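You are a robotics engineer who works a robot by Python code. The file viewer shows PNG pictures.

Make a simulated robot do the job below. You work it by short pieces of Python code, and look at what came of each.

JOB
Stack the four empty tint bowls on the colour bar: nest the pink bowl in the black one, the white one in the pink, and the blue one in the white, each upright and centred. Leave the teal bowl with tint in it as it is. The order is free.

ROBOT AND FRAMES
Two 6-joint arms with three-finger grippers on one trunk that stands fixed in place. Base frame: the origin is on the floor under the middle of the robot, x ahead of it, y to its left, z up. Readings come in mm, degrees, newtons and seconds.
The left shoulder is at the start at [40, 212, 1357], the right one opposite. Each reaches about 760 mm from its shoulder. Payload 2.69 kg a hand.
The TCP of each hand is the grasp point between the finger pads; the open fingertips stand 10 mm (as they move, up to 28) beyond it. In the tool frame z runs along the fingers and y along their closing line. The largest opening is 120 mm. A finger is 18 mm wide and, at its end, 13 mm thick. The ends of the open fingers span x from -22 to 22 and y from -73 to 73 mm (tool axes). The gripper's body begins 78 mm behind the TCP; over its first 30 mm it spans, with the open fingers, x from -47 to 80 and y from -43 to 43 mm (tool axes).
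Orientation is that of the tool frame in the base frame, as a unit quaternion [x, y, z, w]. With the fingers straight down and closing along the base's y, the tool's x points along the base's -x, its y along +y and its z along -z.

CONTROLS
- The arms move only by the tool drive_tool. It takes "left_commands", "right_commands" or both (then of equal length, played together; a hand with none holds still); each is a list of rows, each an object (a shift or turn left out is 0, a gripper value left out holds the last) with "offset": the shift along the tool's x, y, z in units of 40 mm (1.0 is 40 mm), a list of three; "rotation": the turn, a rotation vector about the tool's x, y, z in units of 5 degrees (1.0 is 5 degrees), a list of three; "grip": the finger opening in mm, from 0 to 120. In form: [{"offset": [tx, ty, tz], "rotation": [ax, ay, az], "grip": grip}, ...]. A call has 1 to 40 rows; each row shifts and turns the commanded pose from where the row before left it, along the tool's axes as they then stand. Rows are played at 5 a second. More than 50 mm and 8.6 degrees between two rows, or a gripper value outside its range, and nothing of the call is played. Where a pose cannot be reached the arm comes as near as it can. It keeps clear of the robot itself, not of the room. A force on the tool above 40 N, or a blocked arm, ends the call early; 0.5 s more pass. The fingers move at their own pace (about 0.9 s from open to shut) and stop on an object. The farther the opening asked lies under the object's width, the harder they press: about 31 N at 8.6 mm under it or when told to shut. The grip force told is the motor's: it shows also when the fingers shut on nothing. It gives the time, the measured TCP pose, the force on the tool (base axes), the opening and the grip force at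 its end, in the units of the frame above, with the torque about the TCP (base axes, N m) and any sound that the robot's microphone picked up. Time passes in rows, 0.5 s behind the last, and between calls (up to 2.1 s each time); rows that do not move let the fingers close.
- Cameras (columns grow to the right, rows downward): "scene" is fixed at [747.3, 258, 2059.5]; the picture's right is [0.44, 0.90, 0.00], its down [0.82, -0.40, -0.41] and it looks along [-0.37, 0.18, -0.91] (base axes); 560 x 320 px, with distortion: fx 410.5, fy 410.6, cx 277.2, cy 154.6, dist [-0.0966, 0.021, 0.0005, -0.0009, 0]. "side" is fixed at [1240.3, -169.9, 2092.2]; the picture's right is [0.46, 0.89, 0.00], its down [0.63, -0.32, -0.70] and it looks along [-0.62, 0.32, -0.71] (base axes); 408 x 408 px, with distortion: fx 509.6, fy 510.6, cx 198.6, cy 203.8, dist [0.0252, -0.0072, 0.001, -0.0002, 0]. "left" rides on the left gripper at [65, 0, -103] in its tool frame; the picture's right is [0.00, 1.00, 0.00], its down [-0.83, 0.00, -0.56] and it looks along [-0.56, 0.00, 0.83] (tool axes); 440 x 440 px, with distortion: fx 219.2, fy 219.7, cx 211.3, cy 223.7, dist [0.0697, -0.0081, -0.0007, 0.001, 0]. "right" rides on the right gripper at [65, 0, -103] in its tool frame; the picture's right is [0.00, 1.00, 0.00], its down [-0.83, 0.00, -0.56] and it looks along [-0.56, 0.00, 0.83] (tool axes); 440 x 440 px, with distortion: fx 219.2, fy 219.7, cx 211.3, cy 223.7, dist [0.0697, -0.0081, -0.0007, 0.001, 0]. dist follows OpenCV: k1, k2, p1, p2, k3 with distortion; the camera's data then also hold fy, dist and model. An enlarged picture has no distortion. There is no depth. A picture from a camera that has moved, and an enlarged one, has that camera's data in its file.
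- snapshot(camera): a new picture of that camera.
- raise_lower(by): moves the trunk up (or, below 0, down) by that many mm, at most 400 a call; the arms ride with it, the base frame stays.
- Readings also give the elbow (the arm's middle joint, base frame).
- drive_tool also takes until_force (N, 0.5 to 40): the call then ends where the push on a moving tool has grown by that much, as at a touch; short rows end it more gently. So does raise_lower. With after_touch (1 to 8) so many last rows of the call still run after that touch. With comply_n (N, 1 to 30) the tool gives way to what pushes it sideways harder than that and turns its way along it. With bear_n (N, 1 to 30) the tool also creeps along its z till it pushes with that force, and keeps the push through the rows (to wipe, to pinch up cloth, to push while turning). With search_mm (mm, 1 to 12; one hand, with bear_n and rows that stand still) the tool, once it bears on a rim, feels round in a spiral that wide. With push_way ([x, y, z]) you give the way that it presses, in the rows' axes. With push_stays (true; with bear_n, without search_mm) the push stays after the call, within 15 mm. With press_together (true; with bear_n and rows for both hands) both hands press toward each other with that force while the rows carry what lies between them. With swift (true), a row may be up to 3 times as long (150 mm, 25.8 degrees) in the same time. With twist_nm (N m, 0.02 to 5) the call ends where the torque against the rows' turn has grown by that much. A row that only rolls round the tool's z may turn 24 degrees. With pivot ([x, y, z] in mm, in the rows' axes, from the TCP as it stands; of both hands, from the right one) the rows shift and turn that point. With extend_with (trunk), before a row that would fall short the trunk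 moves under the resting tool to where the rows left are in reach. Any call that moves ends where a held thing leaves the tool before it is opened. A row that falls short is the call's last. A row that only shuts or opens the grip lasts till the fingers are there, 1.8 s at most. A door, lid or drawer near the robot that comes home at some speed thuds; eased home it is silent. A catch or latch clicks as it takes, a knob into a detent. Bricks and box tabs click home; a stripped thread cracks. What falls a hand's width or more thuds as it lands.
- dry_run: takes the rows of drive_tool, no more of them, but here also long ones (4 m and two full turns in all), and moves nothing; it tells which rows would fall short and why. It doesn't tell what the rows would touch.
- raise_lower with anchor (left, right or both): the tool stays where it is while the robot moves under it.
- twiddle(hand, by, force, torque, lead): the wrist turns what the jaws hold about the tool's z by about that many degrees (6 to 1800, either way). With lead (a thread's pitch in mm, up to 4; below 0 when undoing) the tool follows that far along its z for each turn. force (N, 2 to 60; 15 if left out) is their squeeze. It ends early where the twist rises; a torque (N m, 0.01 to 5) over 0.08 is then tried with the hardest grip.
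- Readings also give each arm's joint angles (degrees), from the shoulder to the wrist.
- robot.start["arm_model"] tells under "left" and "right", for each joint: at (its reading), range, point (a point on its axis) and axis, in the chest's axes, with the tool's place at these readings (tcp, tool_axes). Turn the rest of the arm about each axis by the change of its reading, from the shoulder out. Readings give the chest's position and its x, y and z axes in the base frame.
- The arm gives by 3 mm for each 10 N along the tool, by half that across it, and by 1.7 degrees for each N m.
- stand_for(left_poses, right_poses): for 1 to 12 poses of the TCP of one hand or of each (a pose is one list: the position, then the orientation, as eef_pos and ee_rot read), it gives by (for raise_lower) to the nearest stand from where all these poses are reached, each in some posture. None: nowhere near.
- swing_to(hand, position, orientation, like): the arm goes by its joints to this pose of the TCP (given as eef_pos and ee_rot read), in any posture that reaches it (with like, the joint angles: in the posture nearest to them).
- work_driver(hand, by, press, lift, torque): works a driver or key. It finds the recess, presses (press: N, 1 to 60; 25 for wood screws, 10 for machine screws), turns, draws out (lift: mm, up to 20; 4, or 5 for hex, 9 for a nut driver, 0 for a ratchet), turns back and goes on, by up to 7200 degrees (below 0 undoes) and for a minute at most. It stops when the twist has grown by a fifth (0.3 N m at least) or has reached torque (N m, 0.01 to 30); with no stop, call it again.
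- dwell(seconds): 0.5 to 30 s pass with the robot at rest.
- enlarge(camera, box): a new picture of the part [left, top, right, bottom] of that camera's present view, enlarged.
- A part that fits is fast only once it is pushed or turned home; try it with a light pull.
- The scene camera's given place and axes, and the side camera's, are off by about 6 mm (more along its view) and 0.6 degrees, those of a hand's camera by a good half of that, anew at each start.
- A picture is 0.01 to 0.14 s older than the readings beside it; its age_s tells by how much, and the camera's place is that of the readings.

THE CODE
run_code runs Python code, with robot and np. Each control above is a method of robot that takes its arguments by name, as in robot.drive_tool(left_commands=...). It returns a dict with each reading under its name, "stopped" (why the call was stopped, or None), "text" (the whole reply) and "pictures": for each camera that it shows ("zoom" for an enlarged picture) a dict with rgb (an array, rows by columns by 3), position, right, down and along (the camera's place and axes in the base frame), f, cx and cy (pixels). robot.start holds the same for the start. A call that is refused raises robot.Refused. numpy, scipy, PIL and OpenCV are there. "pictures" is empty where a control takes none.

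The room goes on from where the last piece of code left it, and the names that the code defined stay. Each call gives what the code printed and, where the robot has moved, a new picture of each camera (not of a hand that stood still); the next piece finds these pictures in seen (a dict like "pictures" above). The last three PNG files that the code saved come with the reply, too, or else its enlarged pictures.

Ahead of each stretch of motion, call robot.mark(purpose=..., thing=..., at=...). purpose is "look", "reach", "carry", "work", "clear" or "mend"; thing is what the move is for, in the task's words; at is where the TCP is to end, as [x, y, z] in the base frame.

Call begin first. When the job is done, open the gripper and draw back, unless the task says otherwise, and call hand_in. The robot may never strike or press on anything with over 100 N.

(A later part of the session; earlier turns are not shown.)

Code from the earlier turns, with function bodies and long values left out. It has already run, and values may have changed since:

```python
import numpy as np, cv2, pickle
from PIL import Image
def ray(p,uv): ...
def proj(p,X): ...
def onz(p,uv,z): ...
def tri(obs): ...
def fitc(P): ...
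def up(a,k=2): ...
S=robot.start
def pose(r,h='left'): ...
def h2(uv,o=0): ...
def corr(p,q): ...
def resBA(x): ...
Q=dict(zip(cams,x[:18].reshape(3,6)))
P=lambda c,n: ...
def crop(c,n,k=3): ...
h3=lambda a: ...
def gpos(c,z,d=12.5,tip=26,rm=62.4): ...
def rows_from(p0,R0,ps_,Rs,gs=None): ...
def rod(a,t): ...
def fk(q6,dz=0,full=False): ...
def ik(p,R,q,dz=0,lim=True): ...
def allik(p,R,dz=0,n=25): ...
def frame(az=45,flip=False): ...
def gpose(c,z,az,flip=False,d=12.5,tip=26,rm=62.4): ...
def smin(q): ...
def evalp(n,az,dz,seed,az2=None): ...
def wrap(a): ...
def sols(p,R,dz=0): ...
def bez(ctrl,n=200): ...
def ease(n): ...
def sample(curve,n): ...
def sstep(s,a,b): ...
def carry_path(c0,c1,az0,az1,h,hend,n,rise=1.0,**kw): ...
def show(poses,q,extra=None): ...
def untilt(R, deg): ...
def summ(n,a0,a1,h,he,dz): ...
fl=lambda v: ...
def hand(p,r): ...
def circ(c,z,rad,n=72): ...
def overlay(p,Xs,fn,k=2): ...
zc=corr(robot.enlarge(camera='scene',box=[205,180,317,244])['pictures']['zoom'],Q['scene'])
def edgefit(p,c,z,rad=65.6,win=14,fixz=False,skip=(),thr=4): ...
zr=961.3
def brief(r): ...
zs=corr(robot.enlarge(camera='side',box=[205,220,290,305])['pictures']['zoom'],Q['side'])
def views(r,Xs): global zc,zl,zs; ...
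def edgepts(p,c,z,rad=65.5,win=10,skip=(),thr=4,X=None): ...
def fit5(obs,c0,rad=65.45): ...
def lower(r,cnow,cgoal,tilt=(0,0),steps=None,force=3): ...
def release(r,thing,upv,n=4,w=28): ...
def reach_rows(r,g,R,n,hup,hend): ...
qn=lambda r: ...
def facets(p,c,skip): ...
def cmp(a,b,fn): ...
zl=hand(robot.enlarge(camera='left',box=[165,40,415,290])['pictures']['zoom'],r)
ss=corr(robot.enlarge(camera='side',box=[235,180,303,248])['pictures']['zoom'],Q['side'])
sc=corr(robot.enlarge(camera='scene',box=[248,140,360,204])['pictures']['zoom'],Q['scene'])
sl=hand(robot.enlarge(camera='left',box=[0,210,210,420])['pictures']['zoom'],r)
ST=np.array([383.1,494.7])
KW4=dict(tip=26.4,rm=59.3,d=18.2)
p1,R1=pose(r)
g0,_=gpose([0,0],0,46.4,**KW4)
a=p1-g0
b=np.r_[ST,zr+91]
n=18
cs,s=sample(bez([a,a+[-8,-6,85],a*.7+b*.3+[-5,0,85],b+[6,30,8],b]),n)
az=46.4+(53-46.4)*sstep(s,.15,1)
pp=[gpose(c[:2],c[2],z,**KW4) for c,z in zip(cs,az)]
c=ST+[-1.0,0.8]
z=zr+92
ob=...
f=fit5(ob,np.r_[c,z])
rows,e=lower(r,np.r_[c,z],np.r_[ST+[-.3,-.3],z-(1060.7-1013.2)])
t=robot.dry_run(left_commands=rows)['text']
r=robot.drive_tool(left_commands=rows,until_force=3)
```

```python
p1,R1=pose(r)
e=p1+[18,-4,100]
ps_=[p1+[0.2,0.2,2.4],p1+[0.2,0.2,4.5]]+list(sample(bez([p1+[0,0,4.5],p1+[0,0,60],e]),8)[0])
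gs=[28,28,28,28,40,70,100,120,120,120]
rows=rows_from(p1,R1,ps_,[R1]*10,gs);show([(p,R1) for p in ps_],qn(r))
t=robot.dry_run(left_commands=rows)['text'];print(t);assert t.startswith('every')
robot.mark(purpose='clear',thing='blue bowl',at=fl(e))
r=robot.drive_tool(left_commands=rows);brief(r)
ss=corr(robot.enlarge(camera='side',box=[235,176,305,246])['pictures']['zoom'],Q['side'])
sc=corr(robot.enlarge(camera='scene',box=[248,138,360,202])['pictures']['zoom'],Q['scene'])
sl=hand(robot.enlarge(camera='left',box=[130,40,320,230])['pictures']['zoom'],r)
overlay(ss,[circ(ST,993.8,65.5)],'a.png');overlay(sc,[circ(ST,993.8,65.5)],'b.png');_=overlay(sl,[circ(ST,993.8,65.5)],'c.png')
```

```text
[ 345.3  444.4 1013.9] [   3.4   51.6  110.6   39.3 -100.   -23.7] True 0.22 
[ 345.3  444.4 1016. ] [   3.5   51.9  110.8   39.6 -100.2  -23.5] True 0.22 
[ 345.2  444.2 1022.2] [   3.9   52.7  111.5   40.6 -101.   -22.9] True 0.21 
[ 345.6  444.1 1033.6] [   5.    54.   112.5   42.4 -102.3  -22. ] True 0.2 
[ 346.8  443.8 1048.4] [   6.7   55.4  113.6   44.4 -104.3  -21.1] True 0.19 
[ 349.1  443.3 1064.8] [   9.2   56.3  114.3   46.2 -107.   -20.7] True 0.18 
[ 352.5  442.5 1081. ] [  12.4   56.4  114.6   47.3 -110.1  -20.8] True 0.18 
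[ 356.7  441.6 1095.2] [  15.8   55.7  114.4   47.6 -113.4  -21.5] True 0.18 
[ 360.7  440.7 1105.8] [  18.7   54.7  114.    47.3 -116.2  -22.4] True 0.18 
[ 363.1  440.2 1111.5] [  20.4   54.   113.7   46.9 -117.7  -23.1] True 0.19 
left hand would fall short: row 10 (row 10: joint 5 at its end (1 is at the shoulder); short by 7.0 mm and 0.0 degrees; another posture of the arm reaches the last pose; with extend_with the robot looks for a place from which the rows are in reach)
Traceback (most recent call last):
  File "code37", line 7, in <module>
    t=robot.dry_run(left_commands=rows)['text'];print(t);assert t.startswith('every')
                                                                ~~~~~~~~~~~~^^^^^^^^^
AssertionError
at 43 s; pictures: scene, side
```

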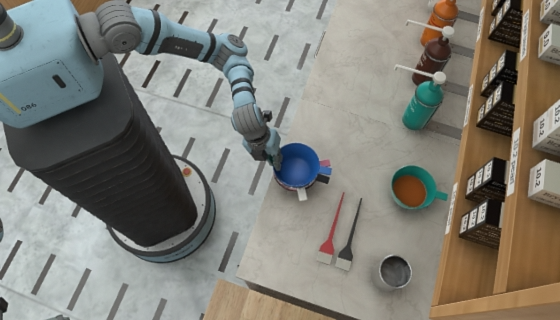

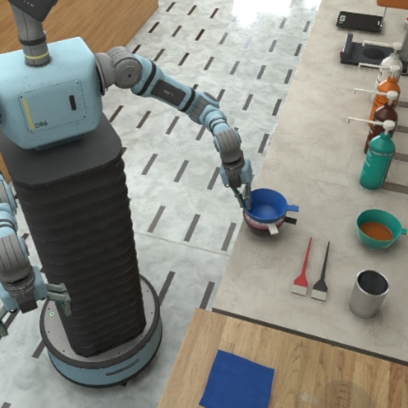

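```python
e=p1+[12,4,108]
ps_=[p1+[0.2,0.2,2.4],p1+[0.2,0.2,4.5]]+list(sample(bez([p1+[0,0,4.5],p1+[0,0,60],e]),8)[0])
rows=rows_from(p1,R1,ps_,[R1]*10,gs);show([(p,R1) for p in ps_],qn(r))
t=robot.dry_run(left_commands=rows)['text'];print(t);assert t.startswith('every')
robot.mark(purpose='clear',thing='blue bowl',at=fl(e))
r=robot.drive_tool(left_commands=rows);brief(r)
ss=corr(robot.enlarge(camera='side',box=[235,176,305,246])['pictures']['zoom'],Q['side'])
sc=corr(robot.enlarge(camera='scene',box=[248,138,360,202])['pictures']['zoom'],Q['scene'])
sl=hand(robot.enlarge(camera='left',box=[130,40,320,230])['pictures']['zoom'],r)
overlay(ss,[circ(ST,993.8,65.5)],'a.png');overlay(sc,[circ(ST,993.8,65.5)],'b.png');_=overlay(sl,[circ(ST,993.8,65.5)],'c.png')
```

```text
[ 345.3  444.4 1013.9] [   3.4   51.6  110.6   39.3 -100.   -23.7] True 0.22 
[ 345.3  444.4 1016. ] [   3.5   51.9  110.8   39.6 -100.2  -23.5] True 0.22 
[ 345.1  444.2 1022.6] [   4.    52.7  111.6   40.7 -101.   -22.9] True 0.21 
[ 345.5  444.3 1034.8] [   5.    54.3  112.6   42.6 -102.4  -21.9] True 0.2 
[ 346.3  444.6 1050.6] [   6.7   56.   113.7   45.  -104.3  -20.9] True 0.19 
[ 347.9  445.1 1068.2] [   9.    57.5  114.5   47.4 -106.6  -20.1] True 0.18 
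[ 350.3  445.9 1085.7] [  12.    58.4  114.8   49.3 -109.2  -20. ] True 0.17 
[ 353.   446.8 1101.2] [  15.1   58.7  114.7   50.5 -111.9  -20.3] True 0.17 
[ 355.6  447.7 1113.1] [  17.7   58.5  114.4   51.1 -114.3  -20.9] True 0.17 
[ 357.1  448.2 1119.5] [  19.3   58.3  114.1   51.2 -115.6  -21.4] True 0.17 
every row is in reach
{'stopped': None, 'clock': 45.5, 'left_eef_pos': [358.4, 448.2, 1119.3], 'left_ee_rot': [0.313, 0.94, 0.128, 0.045], 'left_force': [-0.6, -0.7, 0.1], 'left_torque': [-0.02, -0.04, 0.0], 'left_gripper_width': 119.9, 'left_grasp_force': 0.0, 'left_joint angles': [19.0, 58.9, 0.0, 113.9, 51.9, -114.8, -21.1], 'left_elbow': [117.9, 462.3, 1223.0], "left joints allow a turn about the tool's z of": [150.0, -190.0], 'chest position': [0.2, 1.3, 1355.4]}
left joints allow a turn about the tool's z of: [150.0, -190.0]
at 45 s; pictures: scene, left, side, a.png, b.png, c.png
```

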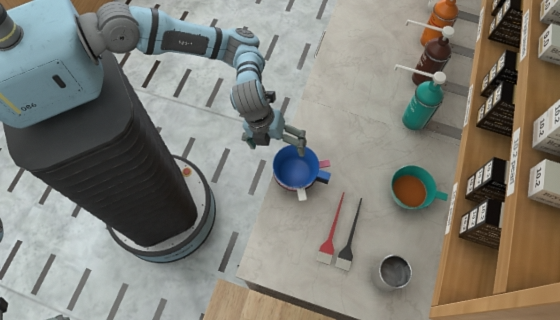

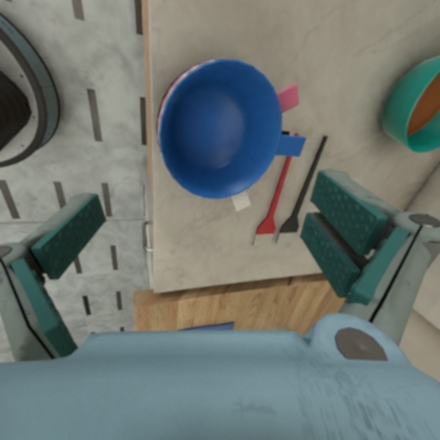

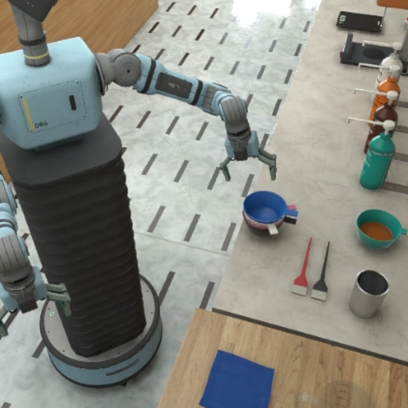

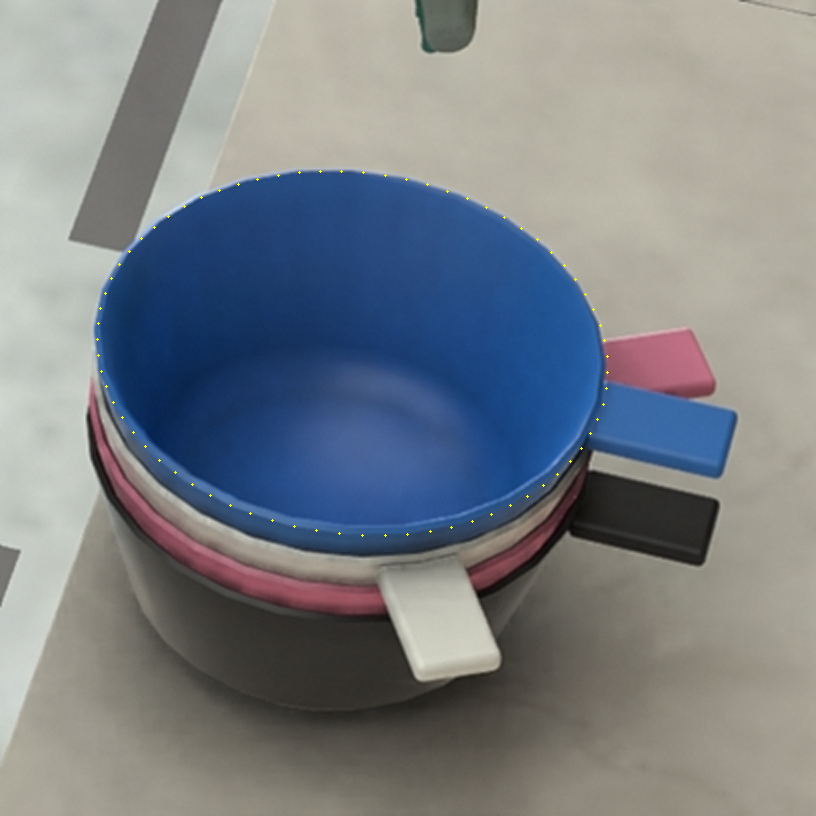

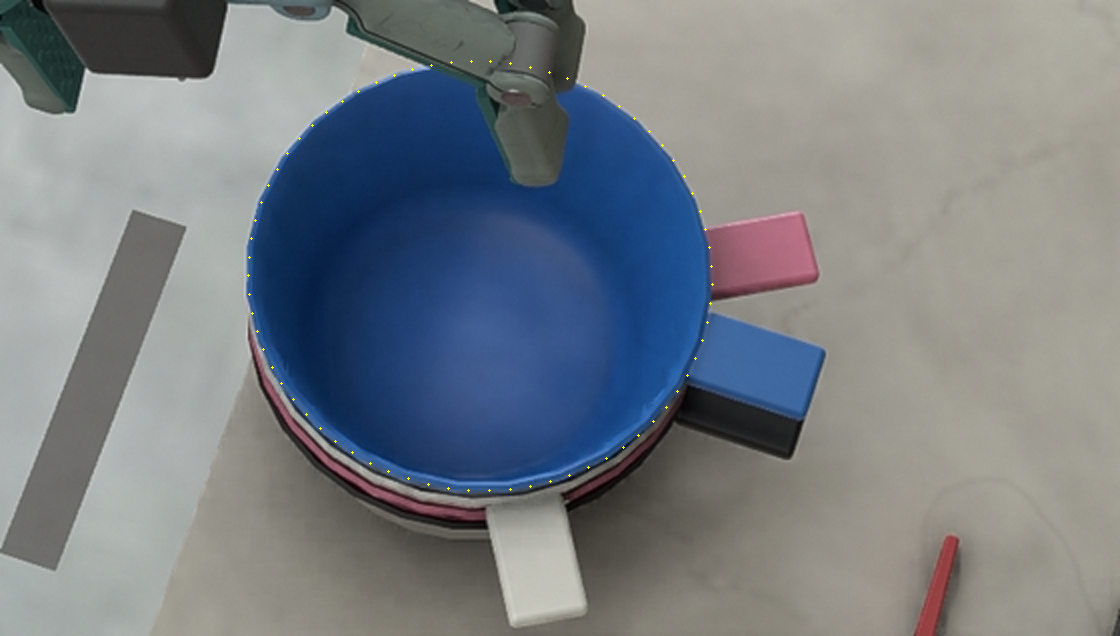

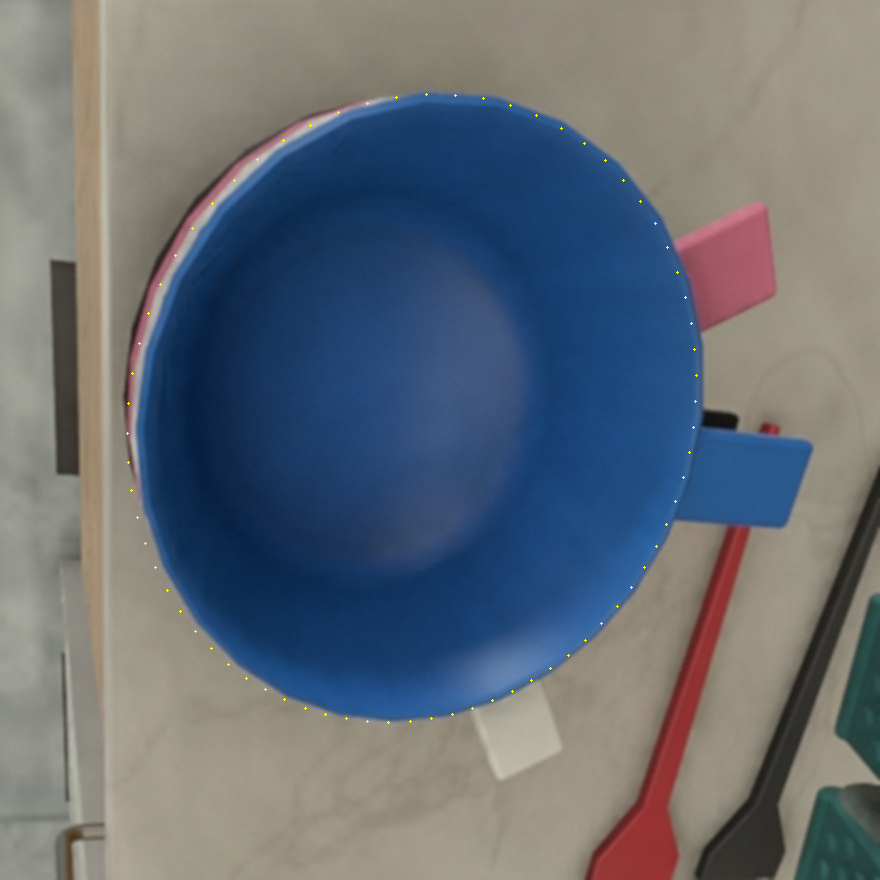

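```python
ob=[(sl,edgepts(sl,ST+[1,1],993.8,win=4,skip=[(45,14),(75,14),(343,14),(190,60)])),(ss,edgepts(ss,ST,993.8,win=3,skip=[(45,14),(75,14),(325,80)])),(sc,edgepts(sc,ST,993.8,win=3,skip=[(45,14),(75,14),(150,30),(330,60)]))]
print('blue',fit5(ob,np.r_[ST,993.8]))
a=S['pictures']['scene']['rgb'];b=robot.snapshot(camera='scene')['pictures']['scene']['rgb']
Image.fromarray(up(np.hstack([a[:,220:500],b[:,220:500]]))).save('a.png')
```

```text
blue (array([382.6, 494.5, 993.6,  -0.2,  -0.4]), np.float64(0.3644428443759864))
at 45 s; pictures: a.png
```

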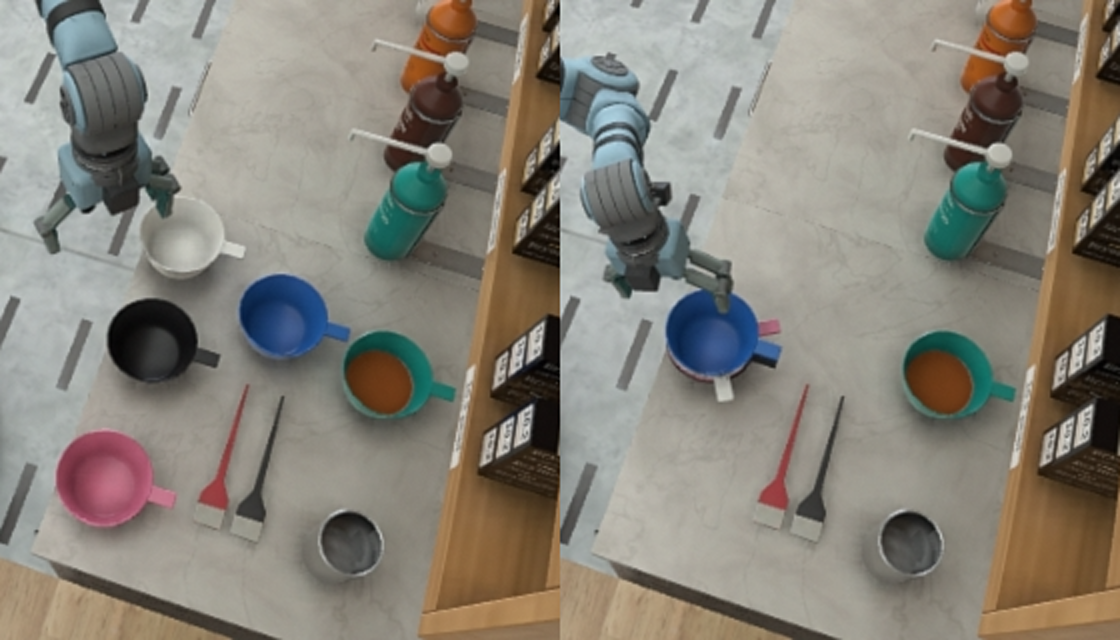

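Request:
hand_in()

```text
Handed in.
```

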